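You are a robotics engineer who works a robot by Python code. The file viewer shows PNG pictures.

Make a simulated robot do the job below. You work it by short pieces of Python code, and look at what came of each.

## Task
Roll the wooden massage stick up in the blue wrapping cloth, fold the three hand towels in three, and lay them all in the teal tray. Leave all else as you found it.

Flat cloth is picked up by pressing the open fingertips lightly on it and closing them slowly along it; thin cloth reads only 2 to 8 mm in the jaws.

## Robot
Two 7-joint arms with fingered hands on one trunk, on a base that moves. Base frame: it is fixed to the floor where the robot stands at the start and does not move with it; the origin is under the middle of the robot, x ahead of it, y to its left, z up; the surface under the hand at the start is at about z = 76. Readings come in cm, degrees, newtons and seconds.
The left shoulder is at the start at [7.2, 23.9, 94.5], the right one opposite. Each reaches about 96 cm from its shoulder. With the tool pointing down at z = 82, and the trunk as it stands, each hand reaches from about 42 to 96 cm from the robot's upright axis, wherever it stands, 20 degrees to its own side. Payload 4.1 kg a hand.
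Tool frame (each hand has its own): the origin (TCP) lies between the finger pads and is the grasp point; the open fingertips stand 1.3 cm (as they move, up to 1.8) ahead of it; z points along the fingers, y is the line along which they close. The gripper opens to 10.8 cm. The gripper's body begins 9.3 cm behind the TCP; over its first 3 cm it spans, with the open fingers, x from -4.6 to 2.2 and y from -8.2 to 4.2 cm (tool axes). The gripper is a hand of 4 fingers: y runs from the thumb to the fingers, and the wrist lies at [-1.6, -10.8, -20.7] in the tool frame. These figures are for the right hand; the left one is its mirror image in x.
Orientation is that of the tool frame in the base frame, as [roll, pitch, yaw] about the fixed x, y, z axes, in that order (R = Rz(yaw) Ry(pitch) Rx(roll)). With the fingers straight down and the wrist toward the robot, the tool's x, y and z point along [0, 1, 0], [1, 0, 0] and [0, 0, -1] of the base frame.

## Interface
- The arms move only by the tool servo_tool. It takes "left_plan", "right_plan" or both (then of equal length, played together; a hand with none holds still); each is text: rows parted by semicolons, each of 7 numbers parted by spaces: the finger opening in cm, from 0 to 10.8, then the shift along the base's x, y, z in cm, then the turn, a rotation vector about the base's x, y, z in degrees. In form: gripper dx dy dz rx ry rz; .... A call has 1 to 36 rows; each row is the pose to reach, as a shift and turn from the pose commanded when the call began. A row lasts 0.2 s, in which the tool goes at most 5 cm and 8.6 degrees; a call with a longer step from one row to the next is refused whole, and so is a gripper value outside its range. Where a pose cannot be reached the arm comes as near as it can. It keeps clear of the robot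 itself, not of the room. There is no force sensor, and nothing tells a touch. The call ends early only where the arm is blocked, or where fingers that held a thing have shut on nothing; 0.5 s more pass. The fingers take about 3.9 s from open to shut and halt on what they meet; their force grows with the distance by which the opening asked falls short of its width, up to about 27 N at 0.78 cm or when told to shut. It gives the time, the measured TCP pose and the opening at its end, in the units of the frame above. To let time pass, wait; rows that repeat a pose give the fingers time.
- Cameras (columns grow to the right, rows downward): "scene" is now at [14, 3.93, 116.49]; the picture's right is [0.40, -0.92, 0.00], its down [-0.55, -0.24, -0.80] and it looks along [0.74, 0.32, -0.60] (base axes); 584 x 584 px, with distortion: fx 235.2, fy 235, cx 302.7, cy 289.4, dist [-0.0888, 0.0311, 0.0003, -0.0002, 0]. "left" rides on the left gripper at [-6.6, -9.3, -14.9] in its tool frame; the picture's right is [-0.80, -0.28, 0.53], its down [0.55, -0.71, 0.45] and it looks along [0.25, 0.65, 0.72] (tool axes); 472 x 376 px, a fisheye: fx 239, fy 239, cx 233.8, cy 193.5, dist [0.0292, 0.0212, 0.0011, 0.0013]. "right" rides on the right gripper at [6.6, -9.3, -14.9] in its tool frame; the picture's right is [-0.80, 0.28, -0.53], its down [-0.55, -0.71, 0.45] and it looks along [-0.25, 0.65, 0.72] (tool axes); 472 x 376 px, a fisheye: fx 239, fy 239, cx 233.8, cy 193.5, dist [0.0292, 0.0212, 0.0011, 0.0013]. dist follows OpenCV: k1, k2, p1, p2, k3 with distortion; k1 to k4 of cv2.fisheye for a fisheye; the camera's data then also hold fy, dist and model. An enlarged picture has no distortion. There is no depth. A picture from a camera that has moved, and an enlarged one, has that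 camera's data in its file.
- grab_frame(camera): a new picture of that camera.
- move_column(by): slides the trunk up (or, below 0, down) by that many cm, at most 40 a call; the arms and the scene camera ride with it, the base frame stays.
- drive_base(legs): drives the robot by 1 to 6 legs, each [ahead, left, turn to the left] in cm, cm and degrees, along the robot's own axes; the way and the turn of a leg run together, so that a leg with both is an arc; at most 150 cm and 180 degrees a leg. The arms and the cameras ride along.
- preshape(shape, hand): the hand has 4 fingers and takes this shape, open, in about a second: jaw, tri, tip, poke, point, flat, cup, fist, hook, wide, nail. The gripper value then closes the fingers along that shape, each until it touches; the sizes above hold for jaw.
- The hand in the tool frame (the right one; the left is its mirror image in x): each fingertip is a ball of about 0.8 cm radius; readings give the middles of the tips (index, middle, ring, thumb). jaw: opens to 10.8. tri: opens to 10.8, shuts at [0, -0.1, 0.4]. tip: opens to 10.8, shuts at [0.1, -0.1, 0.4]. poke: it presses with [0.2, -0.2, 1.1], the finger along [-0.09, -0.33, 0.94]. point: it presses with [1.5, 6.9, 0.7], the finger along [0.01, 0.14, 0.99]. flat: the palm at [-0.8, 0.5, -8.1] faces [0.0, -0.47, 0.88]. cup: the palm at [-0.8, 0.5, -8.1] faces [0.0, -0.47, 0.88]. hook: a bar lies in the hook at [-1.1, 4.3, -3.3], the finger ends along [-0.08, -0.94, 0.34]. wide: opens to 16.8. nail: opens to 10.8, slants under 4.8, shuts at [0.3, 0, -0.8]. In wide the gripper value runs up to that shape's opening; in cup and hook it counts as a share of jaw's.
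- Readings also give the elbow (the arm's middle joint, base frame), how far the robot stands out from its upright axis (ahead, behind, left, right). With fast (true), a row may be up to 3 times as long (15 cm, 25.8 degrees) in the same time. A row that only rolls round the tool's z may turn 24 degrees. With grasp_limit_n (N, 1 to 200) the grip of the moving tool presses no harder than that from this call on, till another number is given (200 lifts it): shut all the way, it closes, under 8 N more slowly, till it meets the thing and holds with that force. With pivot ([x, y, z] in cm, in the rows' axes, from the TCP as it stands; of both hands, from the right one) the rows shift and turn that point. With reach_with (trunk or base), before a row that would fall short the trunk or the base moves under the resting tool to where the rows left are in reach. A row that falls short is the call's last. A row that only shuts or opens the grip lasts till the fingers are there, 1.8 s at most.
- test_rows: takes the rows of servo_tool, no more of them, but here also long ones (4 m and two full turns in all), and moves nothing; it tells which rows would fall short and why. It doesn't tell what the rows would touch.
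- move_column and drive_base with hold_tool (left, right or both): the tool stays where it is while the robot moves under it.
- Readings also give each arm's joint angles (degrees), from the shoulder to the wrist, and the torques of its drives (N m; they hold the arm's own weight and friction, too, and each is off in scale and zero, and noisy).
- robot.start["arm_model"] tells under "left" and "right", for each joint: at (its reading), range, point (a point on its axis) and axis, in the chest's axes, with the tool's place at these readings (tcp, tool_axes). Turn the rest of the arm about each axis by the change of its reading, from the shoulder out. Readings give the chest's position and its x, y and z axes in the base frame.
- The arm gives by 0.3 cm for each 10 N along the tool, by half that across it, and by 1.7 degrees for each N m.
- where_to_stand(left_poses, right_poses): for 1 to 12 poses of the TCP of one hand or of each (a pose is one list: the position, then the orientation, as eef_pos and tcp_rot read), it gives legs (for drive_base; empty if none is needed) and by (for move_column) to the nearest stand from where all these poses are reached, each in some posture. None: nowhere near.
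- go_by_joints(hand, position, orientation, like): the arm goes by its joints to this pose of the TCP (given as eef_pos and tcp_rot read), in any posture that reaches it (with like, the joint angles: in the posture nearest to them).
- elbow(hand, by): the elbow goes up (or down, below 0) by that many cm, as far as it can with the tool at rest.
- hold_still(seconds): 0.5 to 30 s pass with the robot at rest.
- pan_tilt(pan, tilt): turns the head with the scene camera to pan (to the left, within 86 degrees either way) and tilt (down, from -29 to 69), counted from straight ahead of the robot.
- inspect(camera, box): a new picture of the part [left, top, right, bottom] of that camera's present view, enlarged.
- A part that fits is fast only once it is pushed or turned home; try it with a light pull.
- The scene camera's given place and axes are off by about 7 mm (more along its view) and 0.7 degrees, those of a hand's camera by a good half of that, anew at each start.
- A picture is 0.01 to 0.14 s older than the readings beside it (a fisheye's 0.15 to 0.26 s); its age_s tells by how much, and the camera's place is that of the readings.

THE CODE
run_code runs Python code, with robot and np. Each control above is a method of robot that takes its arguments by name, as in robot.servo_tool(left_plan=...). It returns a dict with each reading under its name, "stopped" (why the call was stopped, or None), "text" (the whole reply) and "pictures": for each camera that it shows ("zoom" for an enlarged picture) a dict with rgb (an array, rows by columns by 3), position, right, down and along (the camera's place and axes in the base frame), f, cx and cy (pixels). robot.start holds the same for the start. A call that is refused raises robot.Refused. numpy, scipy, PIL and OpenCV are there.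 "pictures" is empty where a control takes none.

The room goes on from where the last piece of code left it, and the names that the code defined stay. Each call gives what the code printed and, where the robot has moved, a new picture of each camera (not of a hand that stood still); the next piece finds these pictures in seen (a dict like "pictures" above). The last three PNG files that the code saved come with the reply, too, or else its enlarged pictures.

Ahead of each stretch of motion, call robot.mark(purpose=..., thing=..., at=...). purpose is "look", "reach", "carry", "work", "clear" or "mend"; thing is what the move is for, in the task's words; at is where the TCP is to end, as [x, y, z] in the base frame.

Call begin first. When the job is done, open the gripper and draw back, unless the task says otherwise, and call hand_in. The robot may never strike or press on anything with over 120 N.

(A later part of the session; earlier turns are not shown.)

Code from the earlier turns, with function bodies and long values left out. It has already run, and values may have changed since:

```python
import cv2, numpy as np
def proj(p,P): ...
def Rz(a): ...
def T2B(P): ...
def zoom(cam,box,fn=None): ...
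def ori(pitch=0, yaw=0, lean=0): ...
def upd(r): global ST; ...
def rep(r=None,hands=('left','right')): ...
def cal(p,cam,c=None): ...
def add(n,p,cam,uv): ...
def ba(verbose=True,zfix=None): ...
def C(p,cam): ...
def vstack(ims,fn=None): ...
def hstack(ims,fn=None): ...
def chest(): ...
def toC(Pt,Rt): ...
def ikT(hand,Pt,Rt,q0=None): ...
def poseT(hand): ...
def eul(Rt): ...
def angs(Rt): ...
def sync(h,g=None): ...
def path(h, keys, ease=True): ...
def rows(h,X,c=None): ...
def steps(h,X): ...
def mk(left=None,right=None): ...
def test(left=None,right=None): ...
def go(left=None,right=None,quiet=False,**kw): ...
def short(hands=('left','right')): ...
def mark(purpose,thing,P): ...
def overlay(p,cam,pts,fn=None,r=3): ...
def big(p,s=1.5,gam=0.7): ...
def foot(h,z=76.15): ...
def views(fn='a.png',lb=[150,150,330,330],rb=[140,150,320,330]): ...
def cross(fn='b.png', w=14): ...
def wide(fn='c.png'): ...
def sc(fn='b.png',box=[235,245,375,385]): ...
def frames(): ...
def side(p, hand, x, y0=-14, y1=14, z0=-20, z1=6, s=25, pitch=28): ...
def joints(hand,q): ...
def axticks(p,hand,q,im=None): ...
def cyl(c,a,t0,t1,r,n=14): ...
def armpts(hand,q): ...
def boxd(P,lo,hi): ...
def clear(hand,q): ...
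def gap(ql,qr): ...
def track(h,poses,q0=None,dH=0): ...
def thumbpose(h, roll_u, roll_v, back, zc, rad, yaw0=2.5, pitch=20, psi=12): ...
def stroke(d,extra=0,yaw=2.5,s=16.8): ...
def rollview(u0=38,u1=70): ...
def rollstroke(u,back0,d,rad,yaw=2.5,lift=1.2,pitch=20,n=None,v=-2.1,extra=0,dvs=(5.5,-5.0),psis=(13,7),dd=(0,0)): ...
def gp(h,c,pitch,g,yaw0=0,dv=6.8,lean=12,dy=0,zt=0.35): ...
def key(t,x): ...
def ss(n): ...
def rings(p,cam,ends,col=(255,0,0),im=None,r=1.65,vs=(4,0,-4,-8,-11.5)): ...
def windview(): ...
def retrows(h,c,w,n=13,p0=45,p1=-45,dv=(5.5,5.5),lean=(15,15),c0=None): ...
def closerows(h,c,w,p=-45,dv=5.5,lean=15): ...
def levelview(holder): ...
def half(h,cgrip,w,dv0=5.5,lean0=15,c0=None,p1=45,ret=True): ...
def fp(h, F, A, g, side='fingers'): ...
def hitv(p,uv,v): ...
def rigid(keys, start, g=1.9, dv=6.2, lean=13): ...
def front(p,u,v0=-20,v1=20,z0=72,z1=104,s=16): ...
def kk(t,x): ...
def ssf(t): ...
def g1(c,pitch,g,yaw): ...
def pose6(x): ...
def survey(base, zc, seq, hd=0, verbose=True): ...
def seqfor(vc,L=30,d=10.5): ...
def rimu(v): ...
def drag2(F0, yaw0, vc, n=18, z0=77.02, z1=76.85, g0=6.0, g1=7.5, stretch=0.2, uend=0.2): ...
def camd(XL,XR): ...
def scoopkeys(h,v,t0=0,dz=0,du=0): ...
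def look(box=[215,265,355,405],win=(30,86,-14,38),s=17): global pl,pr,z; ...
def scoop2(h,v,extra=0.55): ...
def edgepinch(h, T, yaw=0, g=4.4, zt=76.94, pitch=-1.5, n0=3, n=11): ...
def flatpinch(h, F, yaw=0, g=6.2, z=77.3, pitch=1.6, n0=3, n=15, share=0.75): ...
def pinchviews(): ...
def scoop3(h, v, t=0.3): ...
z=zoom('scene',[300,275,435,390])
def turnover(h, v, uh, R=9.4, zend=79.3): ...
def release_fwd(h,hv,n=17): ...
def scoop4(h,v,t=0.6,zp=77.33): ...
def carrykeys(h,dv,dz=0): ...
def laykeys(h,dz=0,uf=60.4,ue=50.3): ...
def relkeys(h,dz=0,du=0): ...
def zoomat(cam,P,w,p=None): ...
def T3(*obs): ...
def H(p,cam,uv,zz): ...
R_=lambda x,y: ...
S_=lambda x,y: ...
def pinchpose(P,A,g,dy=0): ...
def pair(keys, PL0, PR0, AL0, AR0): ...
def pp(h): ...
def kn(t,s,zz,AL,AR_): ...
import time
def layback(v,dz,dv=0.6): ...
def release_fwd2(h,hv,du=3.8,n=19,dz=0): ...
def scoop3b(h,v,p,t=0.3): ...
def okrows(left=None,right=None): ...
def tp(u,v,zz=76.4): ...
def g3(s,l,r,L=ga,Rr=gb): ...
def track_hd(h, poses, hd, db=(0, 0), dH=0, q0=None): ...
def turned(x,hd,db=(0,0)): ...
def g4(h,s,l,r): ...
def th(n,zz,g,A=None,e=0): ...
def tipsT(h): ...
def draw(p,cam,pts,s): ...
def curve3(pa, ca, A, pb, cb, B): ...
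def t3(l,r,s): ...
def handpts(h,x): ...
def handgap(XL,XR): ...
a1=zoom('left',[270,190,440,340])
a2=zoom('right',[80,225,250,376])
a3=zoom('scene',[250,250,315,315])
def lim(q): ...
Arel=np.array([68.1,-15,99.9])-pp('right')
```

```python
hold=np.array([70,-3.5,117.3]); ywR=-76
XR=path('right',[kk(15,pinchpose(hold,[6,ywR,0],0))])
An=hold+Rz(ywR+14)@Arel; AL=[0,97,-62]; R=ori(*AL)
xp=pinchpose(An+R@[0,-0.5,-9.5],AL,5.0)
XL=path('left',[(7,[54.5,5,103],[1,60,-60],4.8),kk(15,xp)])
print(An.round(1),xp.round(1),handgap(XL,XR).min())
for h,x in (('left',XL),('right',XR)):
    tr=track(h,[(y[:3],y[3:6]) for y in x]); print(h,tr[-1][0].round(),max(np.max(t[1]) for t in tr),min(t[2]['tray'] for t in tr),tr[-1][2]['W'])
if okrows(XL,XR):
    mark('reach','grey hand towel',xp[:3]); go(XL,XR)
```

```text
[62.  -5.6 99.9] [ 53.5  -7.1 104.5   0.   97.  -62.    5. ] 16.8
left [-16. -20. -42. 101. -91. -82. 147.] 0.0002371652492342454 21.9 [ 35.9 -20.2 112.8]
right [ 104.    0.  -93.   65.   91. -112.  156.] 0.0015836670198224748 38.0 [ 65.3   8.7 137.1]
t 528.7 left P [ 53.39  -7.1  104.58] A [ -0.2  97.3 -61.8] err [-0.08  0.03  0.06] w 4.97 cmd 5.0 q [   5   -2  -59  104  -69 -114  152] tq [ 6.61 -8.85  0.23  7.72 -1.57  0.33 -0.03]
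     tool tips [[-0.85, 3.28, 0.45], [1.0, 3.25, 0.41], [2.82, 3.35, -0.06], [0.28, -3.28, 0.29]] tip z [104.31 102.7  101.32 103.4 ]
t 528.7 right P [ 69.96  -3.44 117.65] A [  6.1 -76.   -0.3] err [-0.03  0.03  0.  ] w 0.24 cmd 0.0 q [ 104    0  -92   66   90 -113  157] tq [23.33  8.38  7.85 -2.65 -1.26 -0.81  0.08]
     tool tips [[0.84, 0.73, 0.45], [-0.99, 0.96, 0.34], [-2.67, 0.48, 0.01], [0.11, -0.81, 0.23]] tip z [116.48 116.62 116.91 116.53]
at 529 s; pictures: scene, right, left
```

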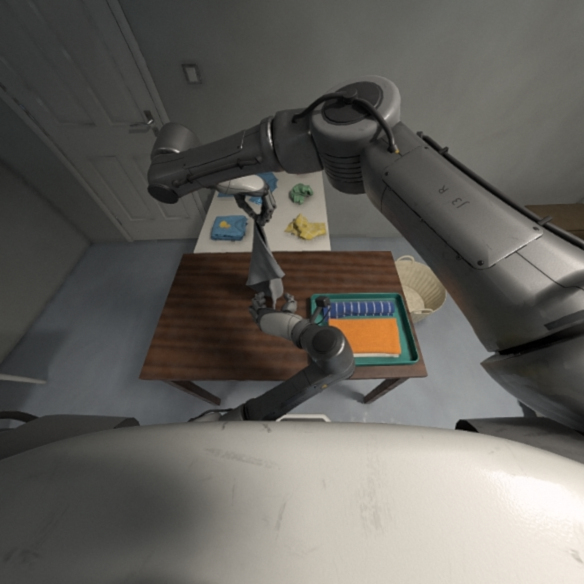

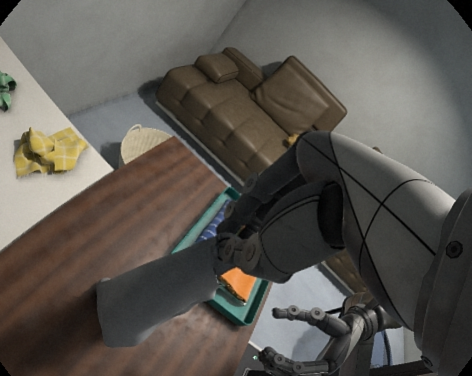

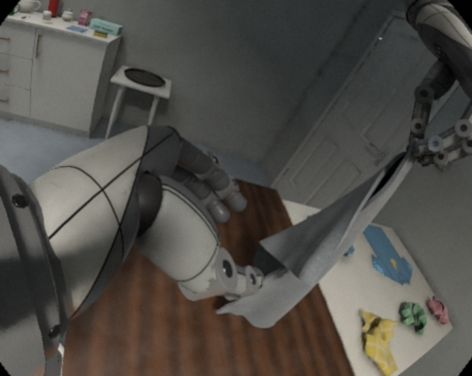

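```python
time.sleep(1.5); look([215,220,335,340],(40,100,-25,30),12); big(z,1.6,.8).save('c.png')
```

```text
at 530 s; pictures: b.png, c.png
```

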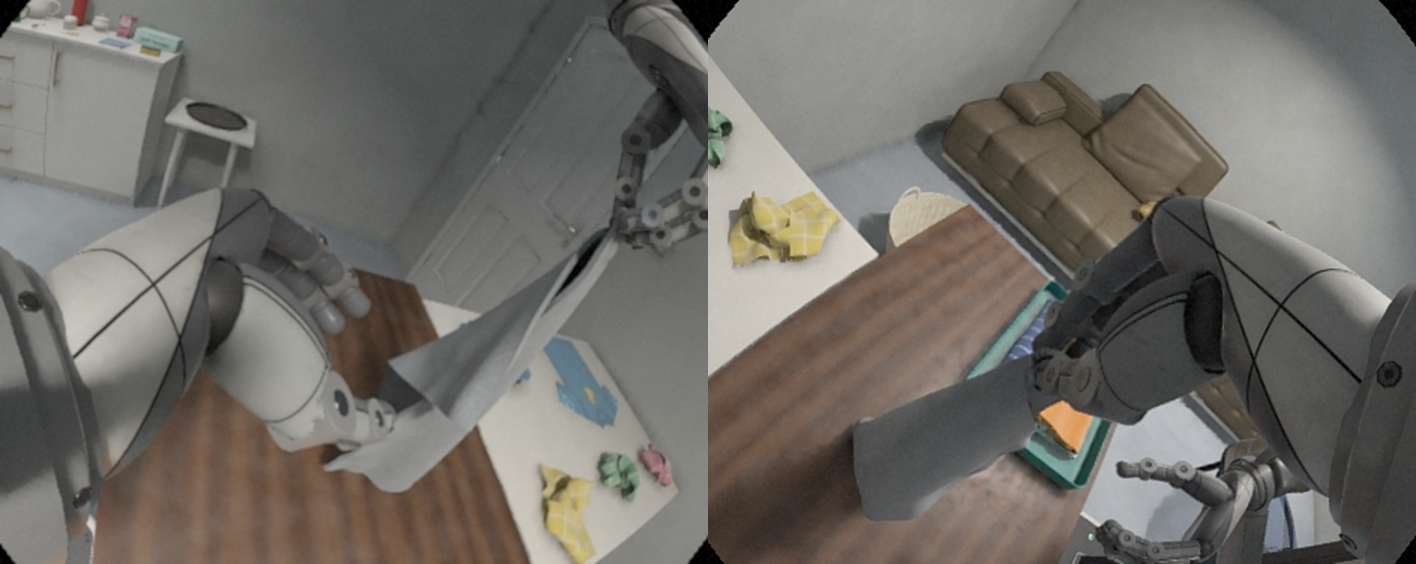

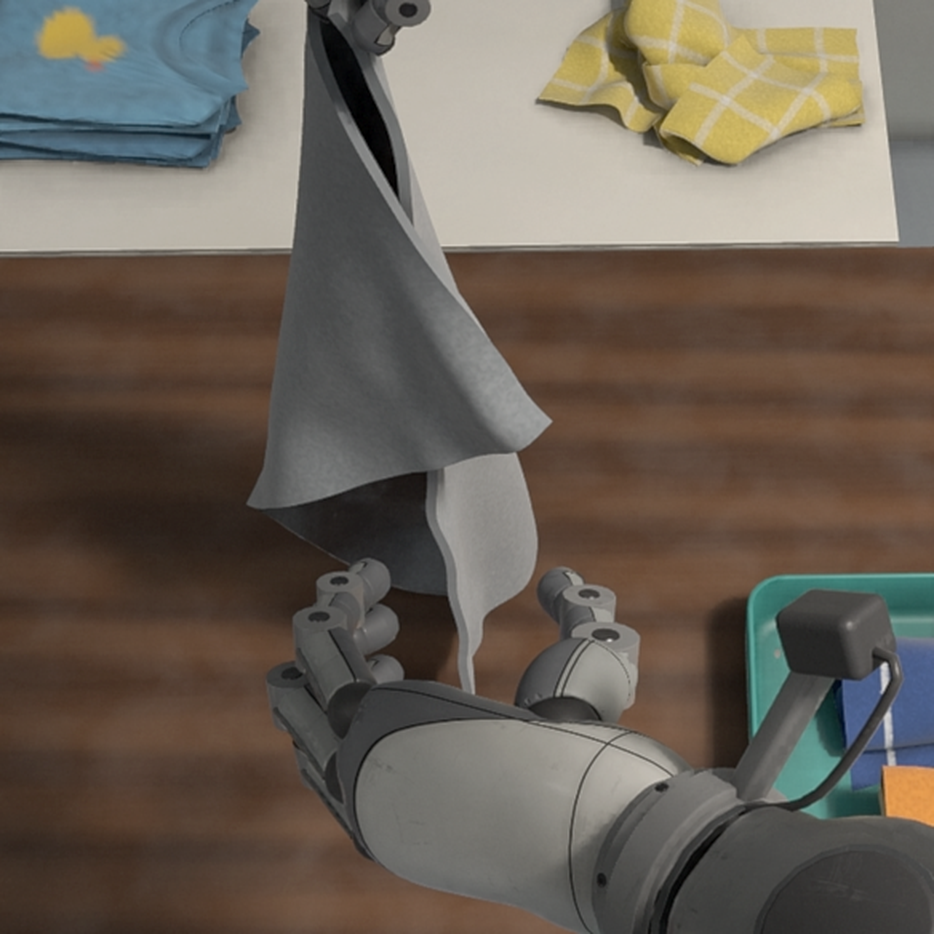

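```python
a1=zoom('left',[240,180,370,310]); a3=zoom('scene',[243,240,293,290]); a2=zoom('right',[130,250,250,370])
hstack([big(a1,1.9,.6),big(a3,1.5,.7)],'a.png'); big(a2,1.5,.6).save('b.png')
```

```text
at 530 s; pictures: a.png, b.png
```

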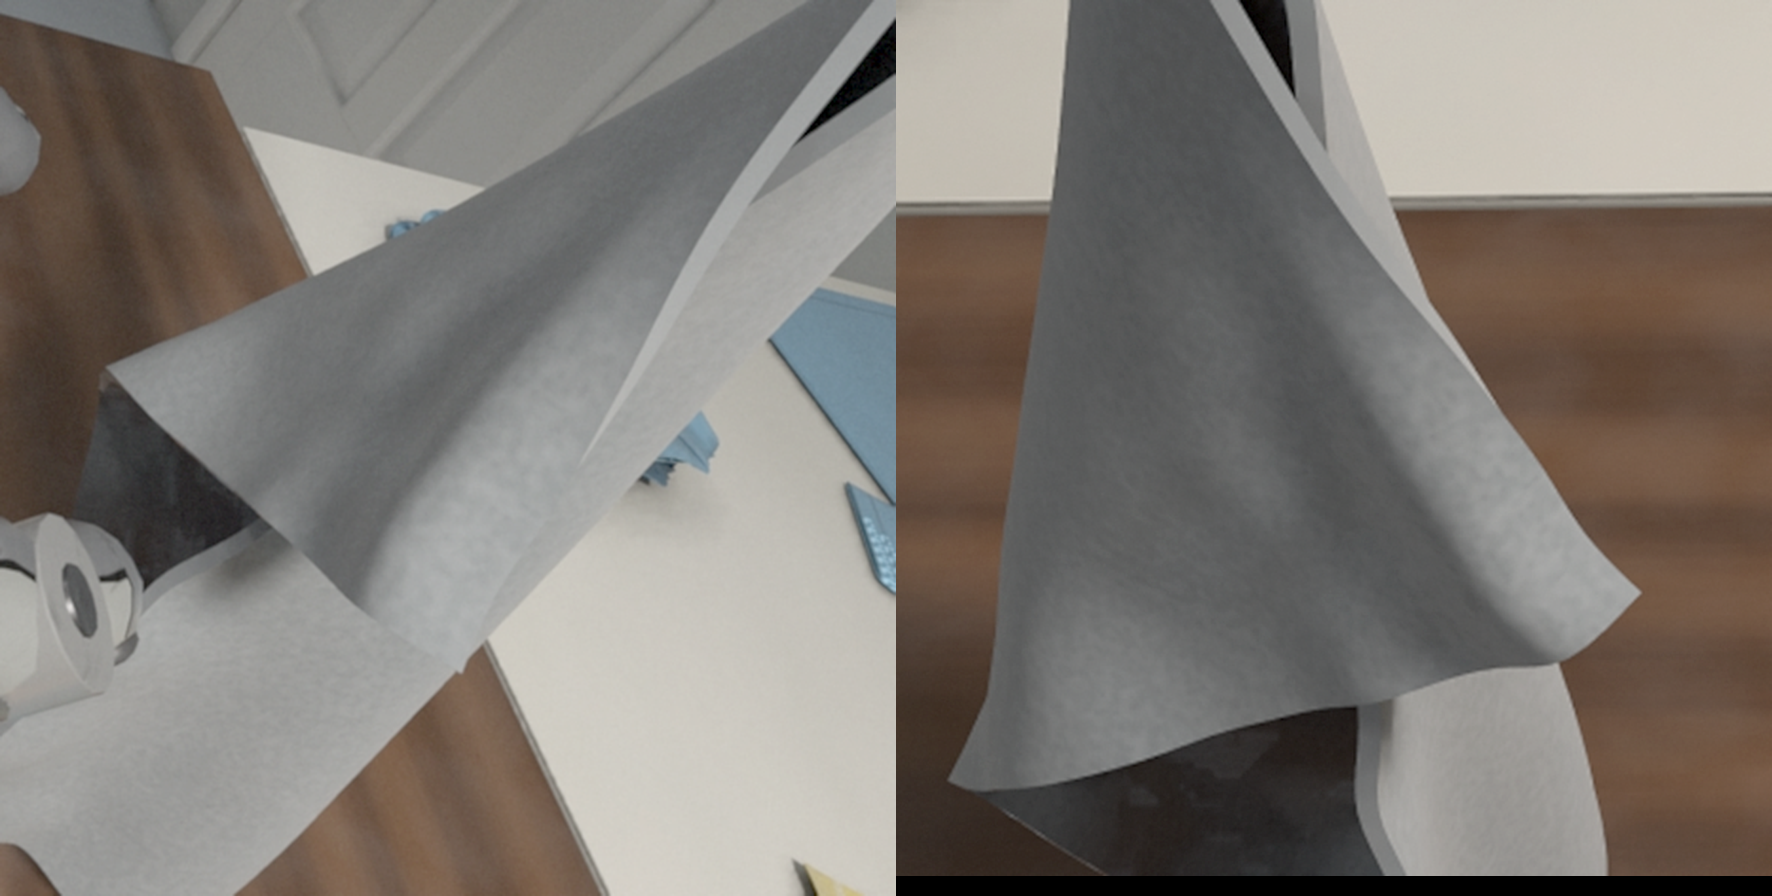

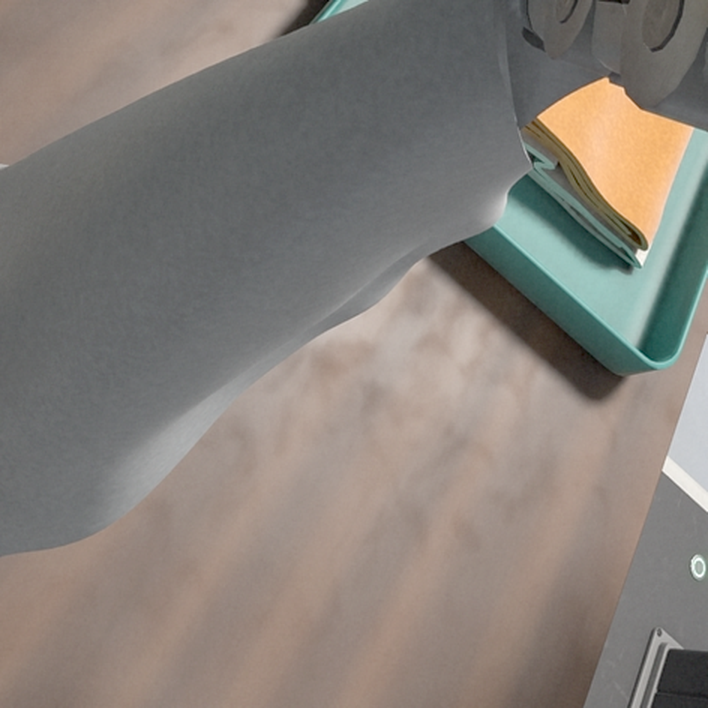

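```python
def t2(l,s): return T3((a1,'left',np.array(l)/1.9),(a3,'scene',(np.array(s)-[896,0])/1.5))
print('A',t2((462,670),(1641,593)),T3((a1,'left',np.array((462,670))/1.9),(a3,'scene',(np.array((1641,593))-[896,0])/1.5),(a2,'right',np.array((531,170))/1.5)))
print('fold',t2((105,370),(950,780)))
print('AD',[(q[0].tolist(),q[1]) for q in curve3(a3,'scene',(np.array([(1600,632),(1560,663),(1480,672),(1380,703),(1200,742)])-[896,0])/1.5,a1,'left',np.array([(462,672),(410,640),(370,610),(270,525),(105,370)])/1.9)])
print('AB',[(q[0].tolist(),q[1]) for q in curve3(a3,'scene',(np.array([(1590,530),(1530,450),(1430,320),(1330,190)])-[896,0])/1.5,a1,'left',np.array([(465,660),(495,590),(545,520),(585,455),(650,335),(720,205),(780,130),(880,0)])/1.9)])
zz=zoom('right',[205,255,250,300]); big(zz,2,.8).save('b.png')
```

```text
A (array([ 63.6,  -9.7, 101.6]), [0.18, 0.18]) (array([ 63.3,  -9.6, 101.8]), [0.1, 0.3, 0.23])
fold (array([67.9,  5.2, 90.1]), [0.08, 0.08])
AD [([63.2, -9.1, 101.2], [0.0, 0.0]), ([62.8, -8.4, 100.9], [0.0, 0.0]), ([63.8, -6.8, 99.3], [0.01, 0.01]), ([64.2, -4.8, 97.9], [0.0, 0.0]), ([65.5, -0.9, 94.9], [0.03, 0.03])]
AB [([60.5, -9.5, 107.3], [0.0, 0.0]), ([60.2, -8.7, 109.7], [0.0, 0.0]), ([61.5, -7.3, 111.1], [0.0, 0.0]), ([64.0, -5.6, 111.4], [0.0, 0.0])]
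at 530 s; pictures: b.png
```

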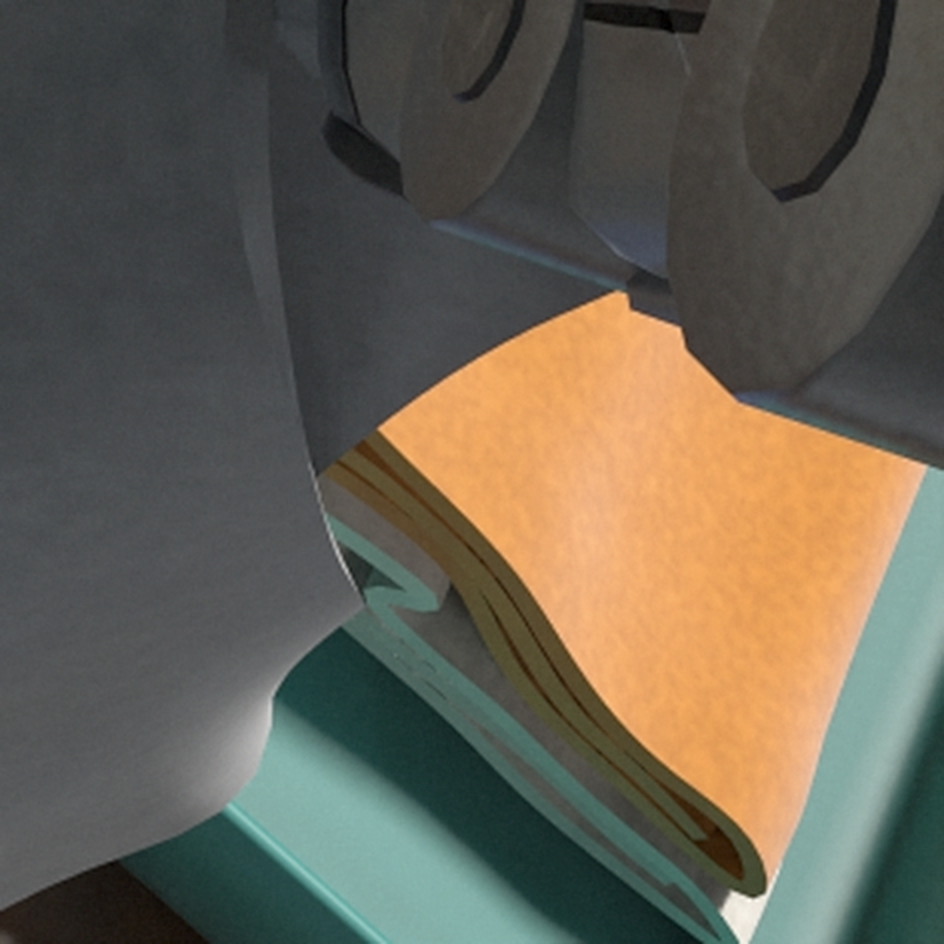

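```python
for ywR,pR in ((-92,0),(-88,2)):
  for ywL,ln in ((110,-65),(105,-62)):
    XR=path('right',[kk(7,pinchpose(hold,[pR,ywR,0],0))])
    AL=[0,ywL,ln]
    x1=fp('left',[59.2,-11,103],AL,5.0,'thumb'); x2=fp('left',[64.0,-9.5,102.5],AL,4.5,'thumb'); x3=fp('left',[62,-7,102.5],AL,0,'thumb')
    XL=path('left',[kk(7,x1),kk(12,x2),kk(18,x3)])
    print(ywR,ywL); test(XL,XR)
```

```text
-92 110
rows 18 {'left': (np.float64(1.31), np.float64(2.62)), 'right': (np.float64(0.01), np.float64(3.28))}
left hand would fall short: row 5, 6, 7, 8, 9, 10, 11, 12, 13, 14, 15, 16, 17, 18 (row 5: the arm would meet the robot's body; short by 1.0 cm and 3.0 degrees; the last pose is in reach with the trunk moved by -45.0 cm; with reach_with the robot looks for a place from which the rows are in reach)
left fingertips at the last pose, as now bent (base frame): [[58.2, 18.4, 103.2], [57.7, 17.8, 101.5], [56.8, 17.2, 100.1], [62.0, 13.0, 102.2]]
right fingertips at the last pose, as now bent (base frame): [[67.9, 20.6, 117.3], [66.2, 19.8, 117.3], [64.4, 19.7, 117.7], [66.7, 21.7, 117.4]]
-92 105
rows 18 {'left': (np.float64(1.31), np.float64(1.57)), 'right': (np.float64(0.01), np.float64(3.28))}
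left hand would fall short: row 6, 7, 8 (row 6: the arm would meet the robot's body; short by 0.3 cm and 0.0 degrees; another posture of the arm reaches the last pose; with reach_with the robot looks for a place from which the rows are in reach)
left fingertips at the last pose, as now bent (base frame): [[58.6, 18.6, 103.2], [57.9, 18.0, 101.5], [56.9, 17.4, 100.1], [61.9, 12.9, 102.2]]
right fingertips at the last pose, as now bent (base frame): [[67.9, 20.6, 117.3], [66.2, 19.8, 117.3], [64.4, 19.7, 117.7], [66.7, 21.7, 117.4]]
-88 110
rows 18 {'left': (np.float64(1.31), np.float64(2.62)), 'right': (np.float64(0.0), np.float64(2.43))}
left hand would fall short: row 5, 6, 7, 8, 9, 10, 11, 12, 13, 14, 15, 16, 17, 18 (row 5: the arm would meet the robot's body; short by 1.0 cm and 3.0 degrees; the last pose is in reach with the trunk moved by -45.0 cm; with reach_with the robot looks for a place from which the rows are in reach)
left fingertips at the last pose, as now bent (base frame): [[58.2, 18.4, 103.2], [57.7, 17.8, 101.5], [56.8, 17.2, 100.1], [62.0, 13.0, 102.2]]
right fingertips at the last pose, as now bent (base frame): [[67.9, 20.6, 117.3], [66.2, 19.7, 117.3], [64.5, 19.6, 117.7], [66.6, 21.7, 117.3]]
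-88 105
rows 18 {'left': (np.float64(1.31), np.float64(1.57)), 'right': (np.float64(0.0), np.float64(2.43))}
left hand would fall short: row 6, 7, 8 (row 6: the arm would meet the robot's body; short by 0.3 cm and 0.0 degrees; another posture of the arm reaches the last pose; with reach_with the robot looks for a place from which the rows are in reach)
left fingertips at the last pose, as now bent (base frame): [[58.6, 18.6, 103.2], [57.9, 18.0, 101.5], [56.9, 17.4, 100.1], [61.9, 12.9, 102.2]]
right fingertips at the last pose, as now bent (base frame): [[67.9, 20.6, 117.3], [66.2, 19.7, 117.3], [64.5, 19.6, 117.7], [66.6, 21.7, 117.3]]
at 530 s; pictures: scene
```

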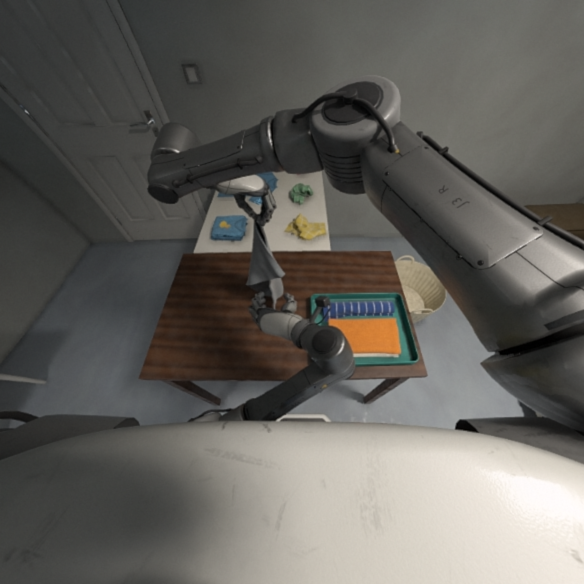

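```python
for hd_ in ([71.5,-2.5,117.3],[70,-3.5,117.3]):
  for ywL,ln in ((104,-68),(101,-64)):
    d=np.array(hd_)-hold
    XR=path('right',[kk(7,pinchpose(hd_,[0,-92,0],0))])
    AL=[0,ywL,ln]
    x1=fp('left',d+[59.2,-11,103],AL,5.0,'thumb'); x2=fp('left',d+[64.0,-9.5,102.5],AL,4.5,'thumb'); x3=fp('left',d+[61.5,-7,102.5],AL,0,'thumb')
    XL=path('left',[kk(7,x1),kk(12,x2),kk(18,x3)])
    print(hd_,ywL,okrows(XL,XR))
```

```text
[71.5, -2.5, 117.3] 104 True
[71.5, -2.5, 117.3] 101 True
[70, -3.5, 117.3] 104 True
[70, -3.5, 117.3] 101 True
at 530 s; pictures: scene
```

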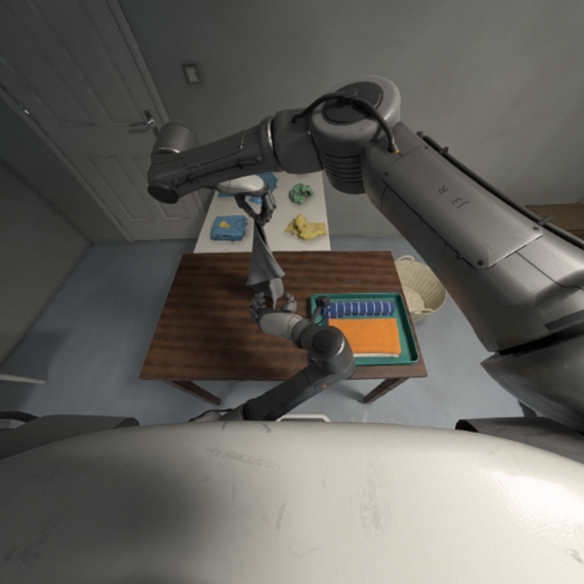

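```python
hold=np.array([71,-3,117.3]); AL=[0,104,-68]
XR=path('right',[kk(7,pinchpose(hold,[0,-92,0],0))])
XL=path('left',[kk(7,fp('left',[60.0,-10.5,103],AL,5.0,'thumb'))])
if okrows(XL,XR):
    mark('reach','grey hand towel',XL[-1,:3]); go(XL,XR)
```

```text
t 531.8 left P [ 58.9   -7.34 103.09] A [  0.3 103.6 -67.8] err [-0.05  0.02 -0.01] w 4.97 cmd 5.0 q [  13   -3  -55   89  -66 -115  165] tq [ 9.95 -8.46  1.19  8.26 -1.46  0.2  -0.06]
     tool tips [[-0.85, 3.28, 0.45], [1.0, 3.25, 0.41], [2.82, 3.35, -0.06], [0.28, -3.28, 0.29]] tip z [102.91 101.22  99.71 101.91]
t 531.8 right P [ 70.95  -2.94 117.65] A [  0.3 -91.9  -0.2] err [-0.05  0.06  0.  ] w 0.22 cmd 0.0 q [ 105   -3  -94   52  101 -111  162] tq [23.46 10.39  5.66 -3.41 -1.3  -0.62  0.01]
     tool tips [[0.84, 0.73, 0.45], [-0.99, 0.96, 0.34], [-2.67, 0.48, 0.01], [0.11, -0.81, 0.23]] tip z [116.4  116.52 116.85 116.62]
at 532 s; pictures: scene, right, left
```

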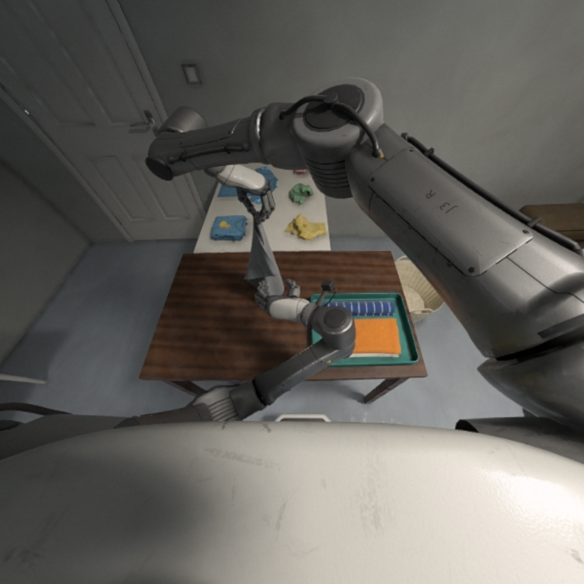

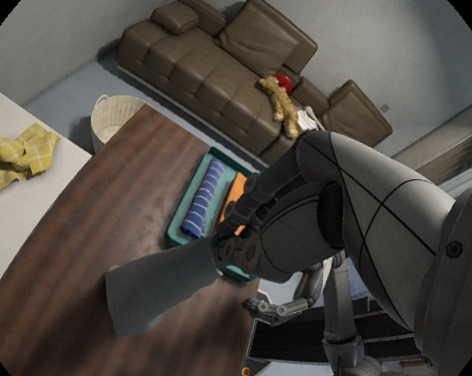

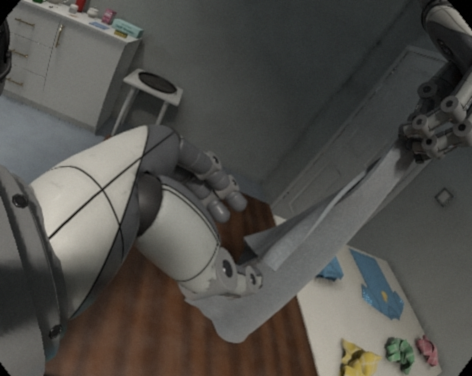

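```python
time.sleep(1.5); pl=robot.grab_frame(camera='left')['pictures']['left']
a1=zoom('left',[210,190,340,320]); a3=zoom('scene',[243,245,298,300]); a2=zoom('right',[150,260,265,375])
hstack([big(a1,1.9,.6),big(a3,1.5,.7)],'a.png'); big(a2,1.5,.6).save('b.png')
```

```text
at 534 s; pictures: a.png, b.png
```

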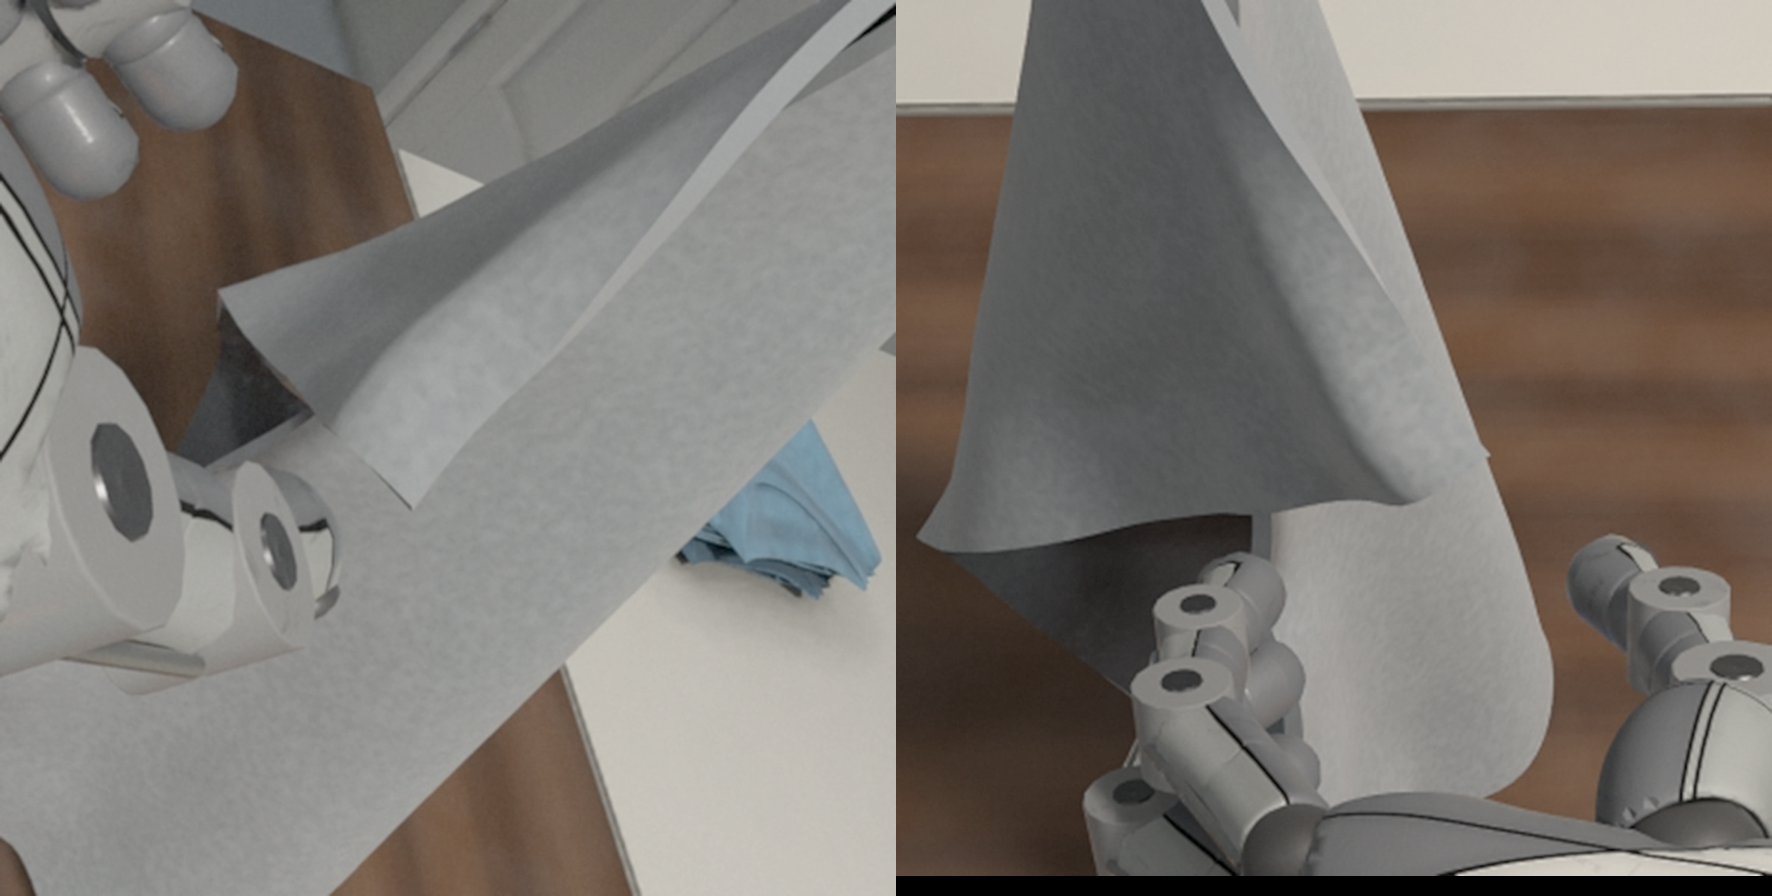

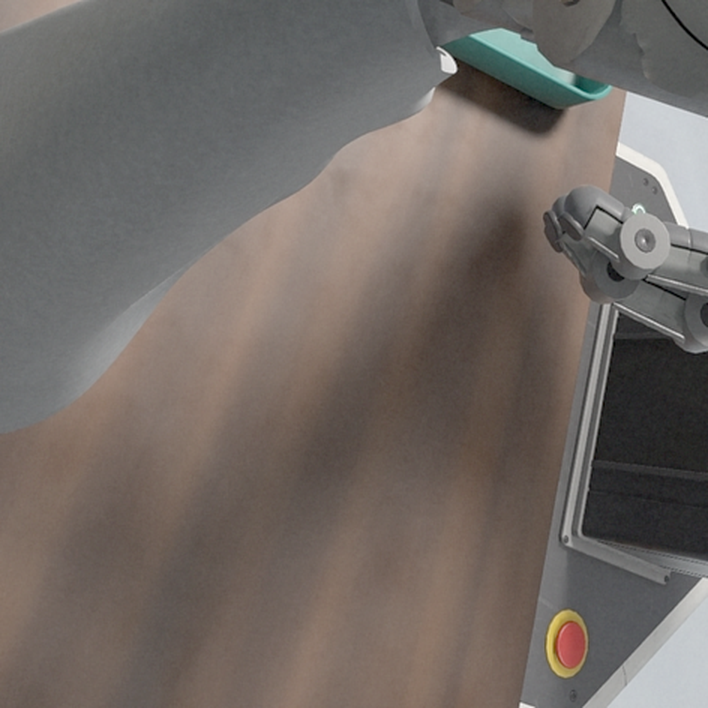

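```python
oL=lambda p:(a1,'left',np.array(p)/1.9); oS=lambda p:(a3,'scene',(np.array(p)-[896,0])/1.5); oR=lambda p:(a2,'right',np.array(p)/1.5)
print('A',T3(oL((412,507)),oS((1489,457)),oR((456,72))),T3(oL((412,507)),oR((456,72))),T3(oL((412,507)),oS((1489,457))))
print('fold',T3(oL((220,292)),oS((918,538))))
print('AD',[(q[0].tolist(),q[1]) for q in curve3(a2,'right',np.array([(440,85),(425,105),(390,125),(345,148),(300,190),(240,225)])/1.5,a1,'left',np.array([(412,507),(365,460),(325,422),(290,385),(220,305)])/1.9)])
print('BC',[(q[0].tolist(),q[1]) for q in curve3(a1,'left',np.array([(310,412),(250,440),(205,466)])/1.9,a3,'scene',(np.array([(1255,300),(1258,515),(1262,560),(1290,680),(1295,740)])-[896,0])/1.5)])
tt=tipsT('left'); print(tt.round(2))
print(np.ravel(proj(C(a3,'scene'),T2B(tt[3])))*1.5+[896,0],np.ravel(proj(C(a3,'scene'),T2B(tt[0])))*1.5+[896,0], np.ravel(proj(C(a2,'right'),T2B(tt[3])))*1.5,np.ravel(proj(C(a1,'left'),T2B(tt[3])))*1.9)
```

```text
A (array([ 63.5,  -7.8, 101.6]), [0.38, 0.45, 0.79]) (array([ 63.4,  -7.6, 101.4]), [0.57, 0.57]) (array([ 63.8,  -8.1, 101.5]), [0.1, 0.1])
fold (array([69.6,  5.8, 91.1]), [0.17, 0.17])
AD [([63.2, -6.8, 100.9], [0.0, 0.0]), ([63.3, -6.1, 100.5], [0.0, 0.0]), ([63.9, -5.3, 99.7], [0.01, 0.01]), ([64.8, -4.4, 98.7], [0.0, 0.0]), ([65.3, -2.9, 97.6], [0.0, 0.0]), ([66.4, -1.6, 96.4], [0.01, 0.01])]
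BC [([66.2, -2.9, 97.1], [0.01, 0.01]), ([65.7, -2.9, 95.8], [0.01, 0.01]), ([65.3, -3.0, 94.8], [0.01, 0.01])]
[[ 58.83  -3.98 103.71]
 [ 58.12  -4.18 102.02]
 [ 57.01  -4.35 100.51]
 [ 59.85 -10.49 102.71]]
[1599.23  590.76] [1231.52  603.09] [575.05  14.33] [269.41 559.64]
at 534 s; pictures: none, as the robot has not moved
```

```python
TT=lambda u,v,g,zz=102.6:fp('left',[u,v,zz],AL,g,'thumb')
KL=[kk(3,TT(63.4,-10.2,5.4)),kk(5,TT(65.6,-8.4,5.4)),kk(8,TT(65.8,-6.1,5.0))]
XL=path('left',KL)
if okrows(XL):
    mark('reach','grey hand towel',XL[-1,:3]); go(XL)
```

```text
t 536.1 left P [ 64.66  -2.89 102.69] A [  0.  104.2 -68.1] err [-0.09  0.07 -0.01] w 5.02 cmd 5.0 q [  15   -2  -46   87  -65 -106  164] tq [11.74 -7.41  1.02  8.17 -1.71  0.17  0.02]
     tool tips [[-0.87, 3.23, 0.41], [0.96, 3.3, 0.42], [2.82, 3.35, -0.06], [0.28, -3.28, 0.29]] tip z [102.54 100.84  99.3  101.52]
at 536 s; pictures: scene, left
```

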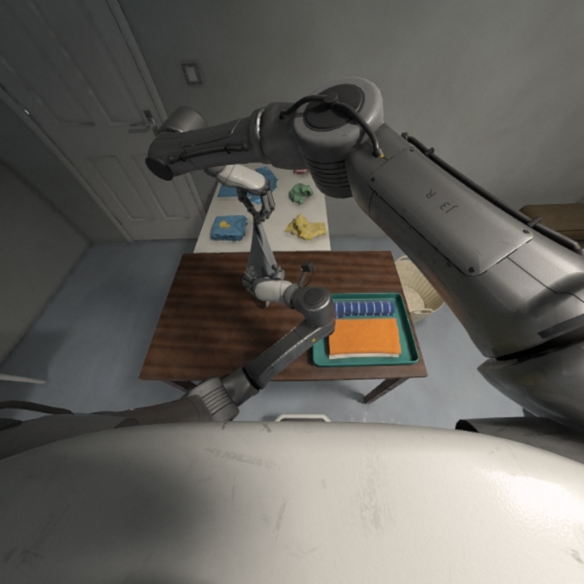

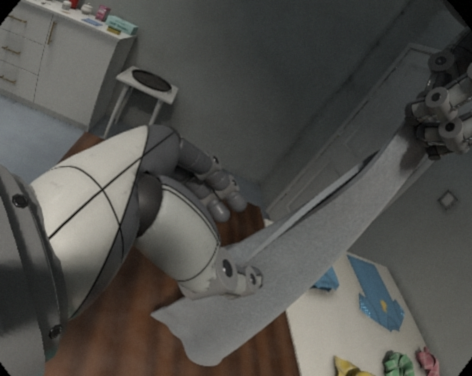

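```python
a1=zoom('left',[190,180,330,320]); a3=zoom('scene',[243,245,298,300])
hstack([big(a1,1.9,.6),big(a3,1.5,.7)],'a.png')
```

```text
at 537 s; pictures: a.png
```

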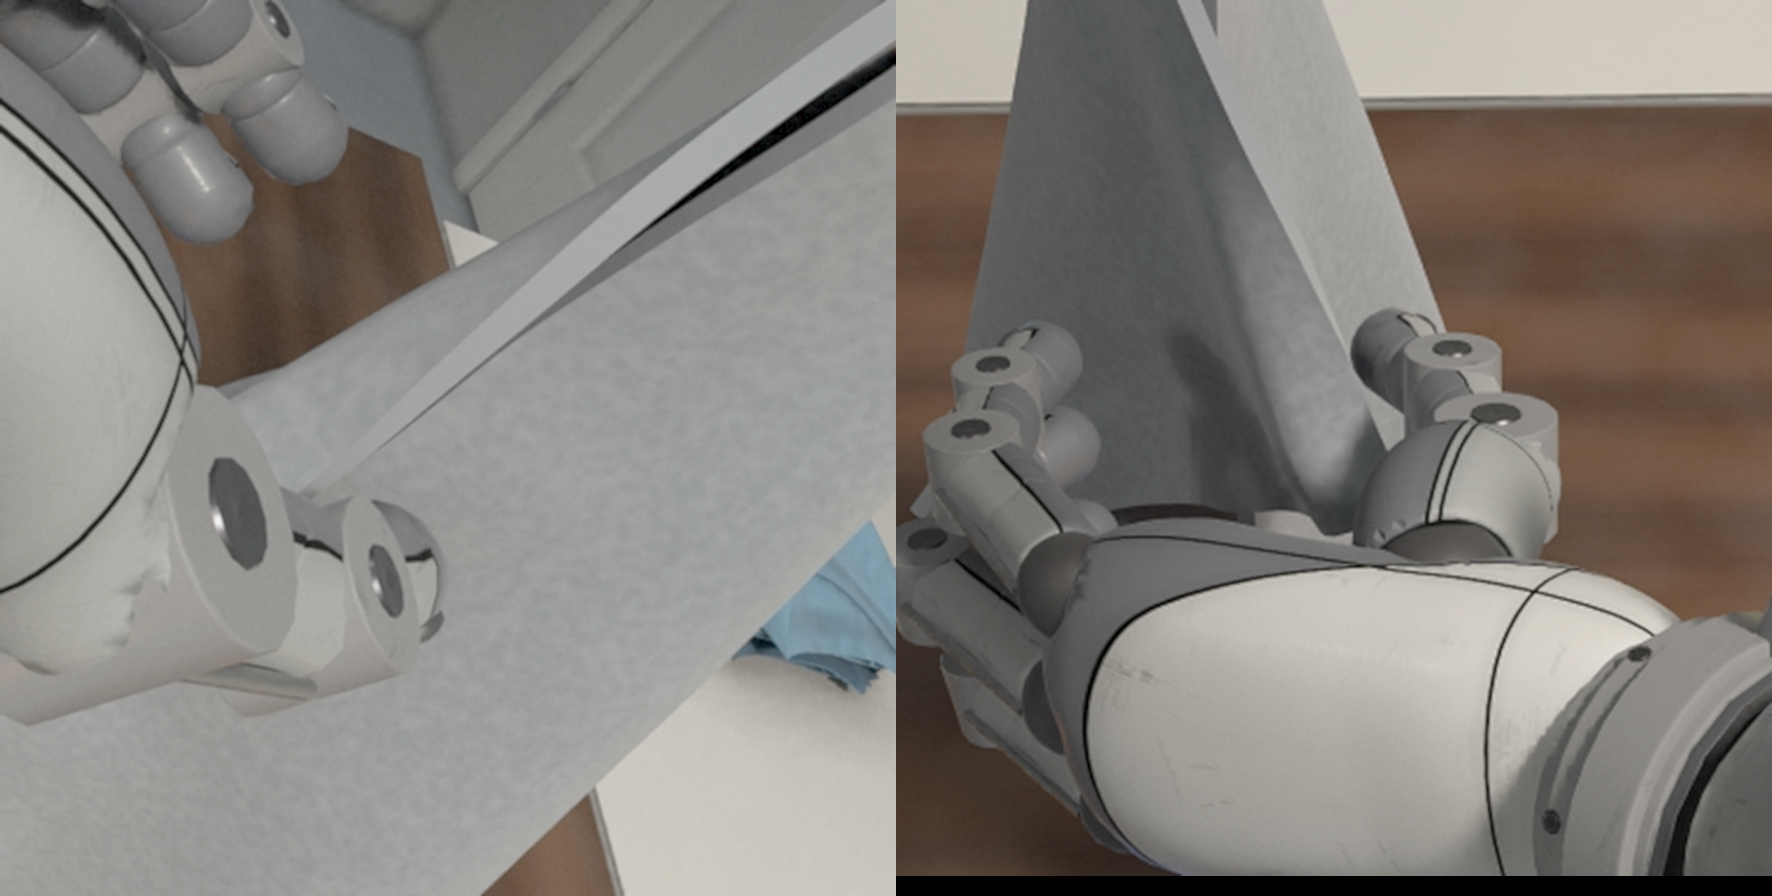

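```python
KL=[kk(6,TT(65.3,-5.2,2.2)),kk(11,TT(64.9,-4.7,0))]
XL=path('left',KL)
if okrows(XL): go(XL,grasp_limit_n=12)
```

```text
t 540.2 left P [ 64.4   -3.96 102.72] A [ -0.3 104.5 -68.1] err [-0.06  0.03  0.02] w 0.66 cmd 0.0 q [  16   -2  -48   86  -64 -108  165] tq [11.79 -6.53  1.34  8.29 -1.66  0.17 -0.04]
     tool tips [[-1.01, 0.8, 0.34], [0.96, 0.85, 0.31], [2.66, 0.53, 0.03], [-0.1, -0.83, 0.18]] tip z [102.73 100.91  99.44 101.95]
at 540 s; pictures: scene, left
```

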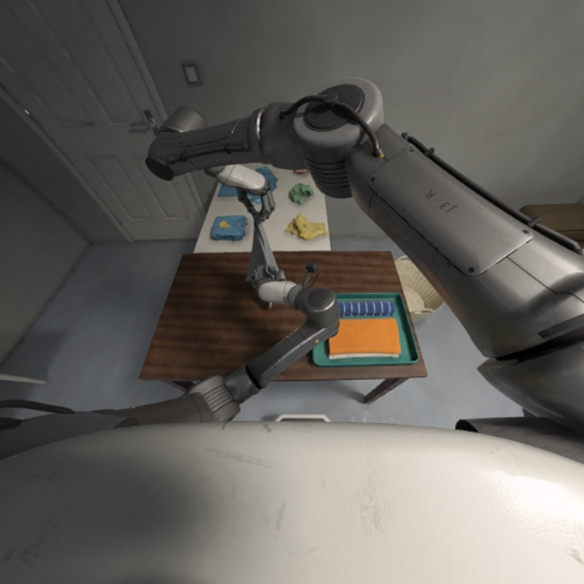

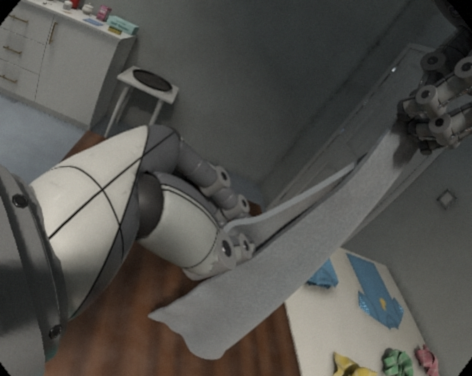

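```python
a1=zoom('left',[190,180,330,320]); a3=zoom('scene',[243,245,298,300]); a2=zoom('right',[150,250,265,365])
hstack([big(a1,1.9,.6),big(a3,1.5,.7)],'a.png'); big(a2,1.5,.6).save('b.png'); print(pp('left'),pp('right'),np.linalg.norm(pp('left')-pp('right')))
```

```text
[ 64.77  -3.91 102.57] [ 71.   -3.  117.3] 16.01580825705879
at 541 s; pictures: a.png, b.png
```

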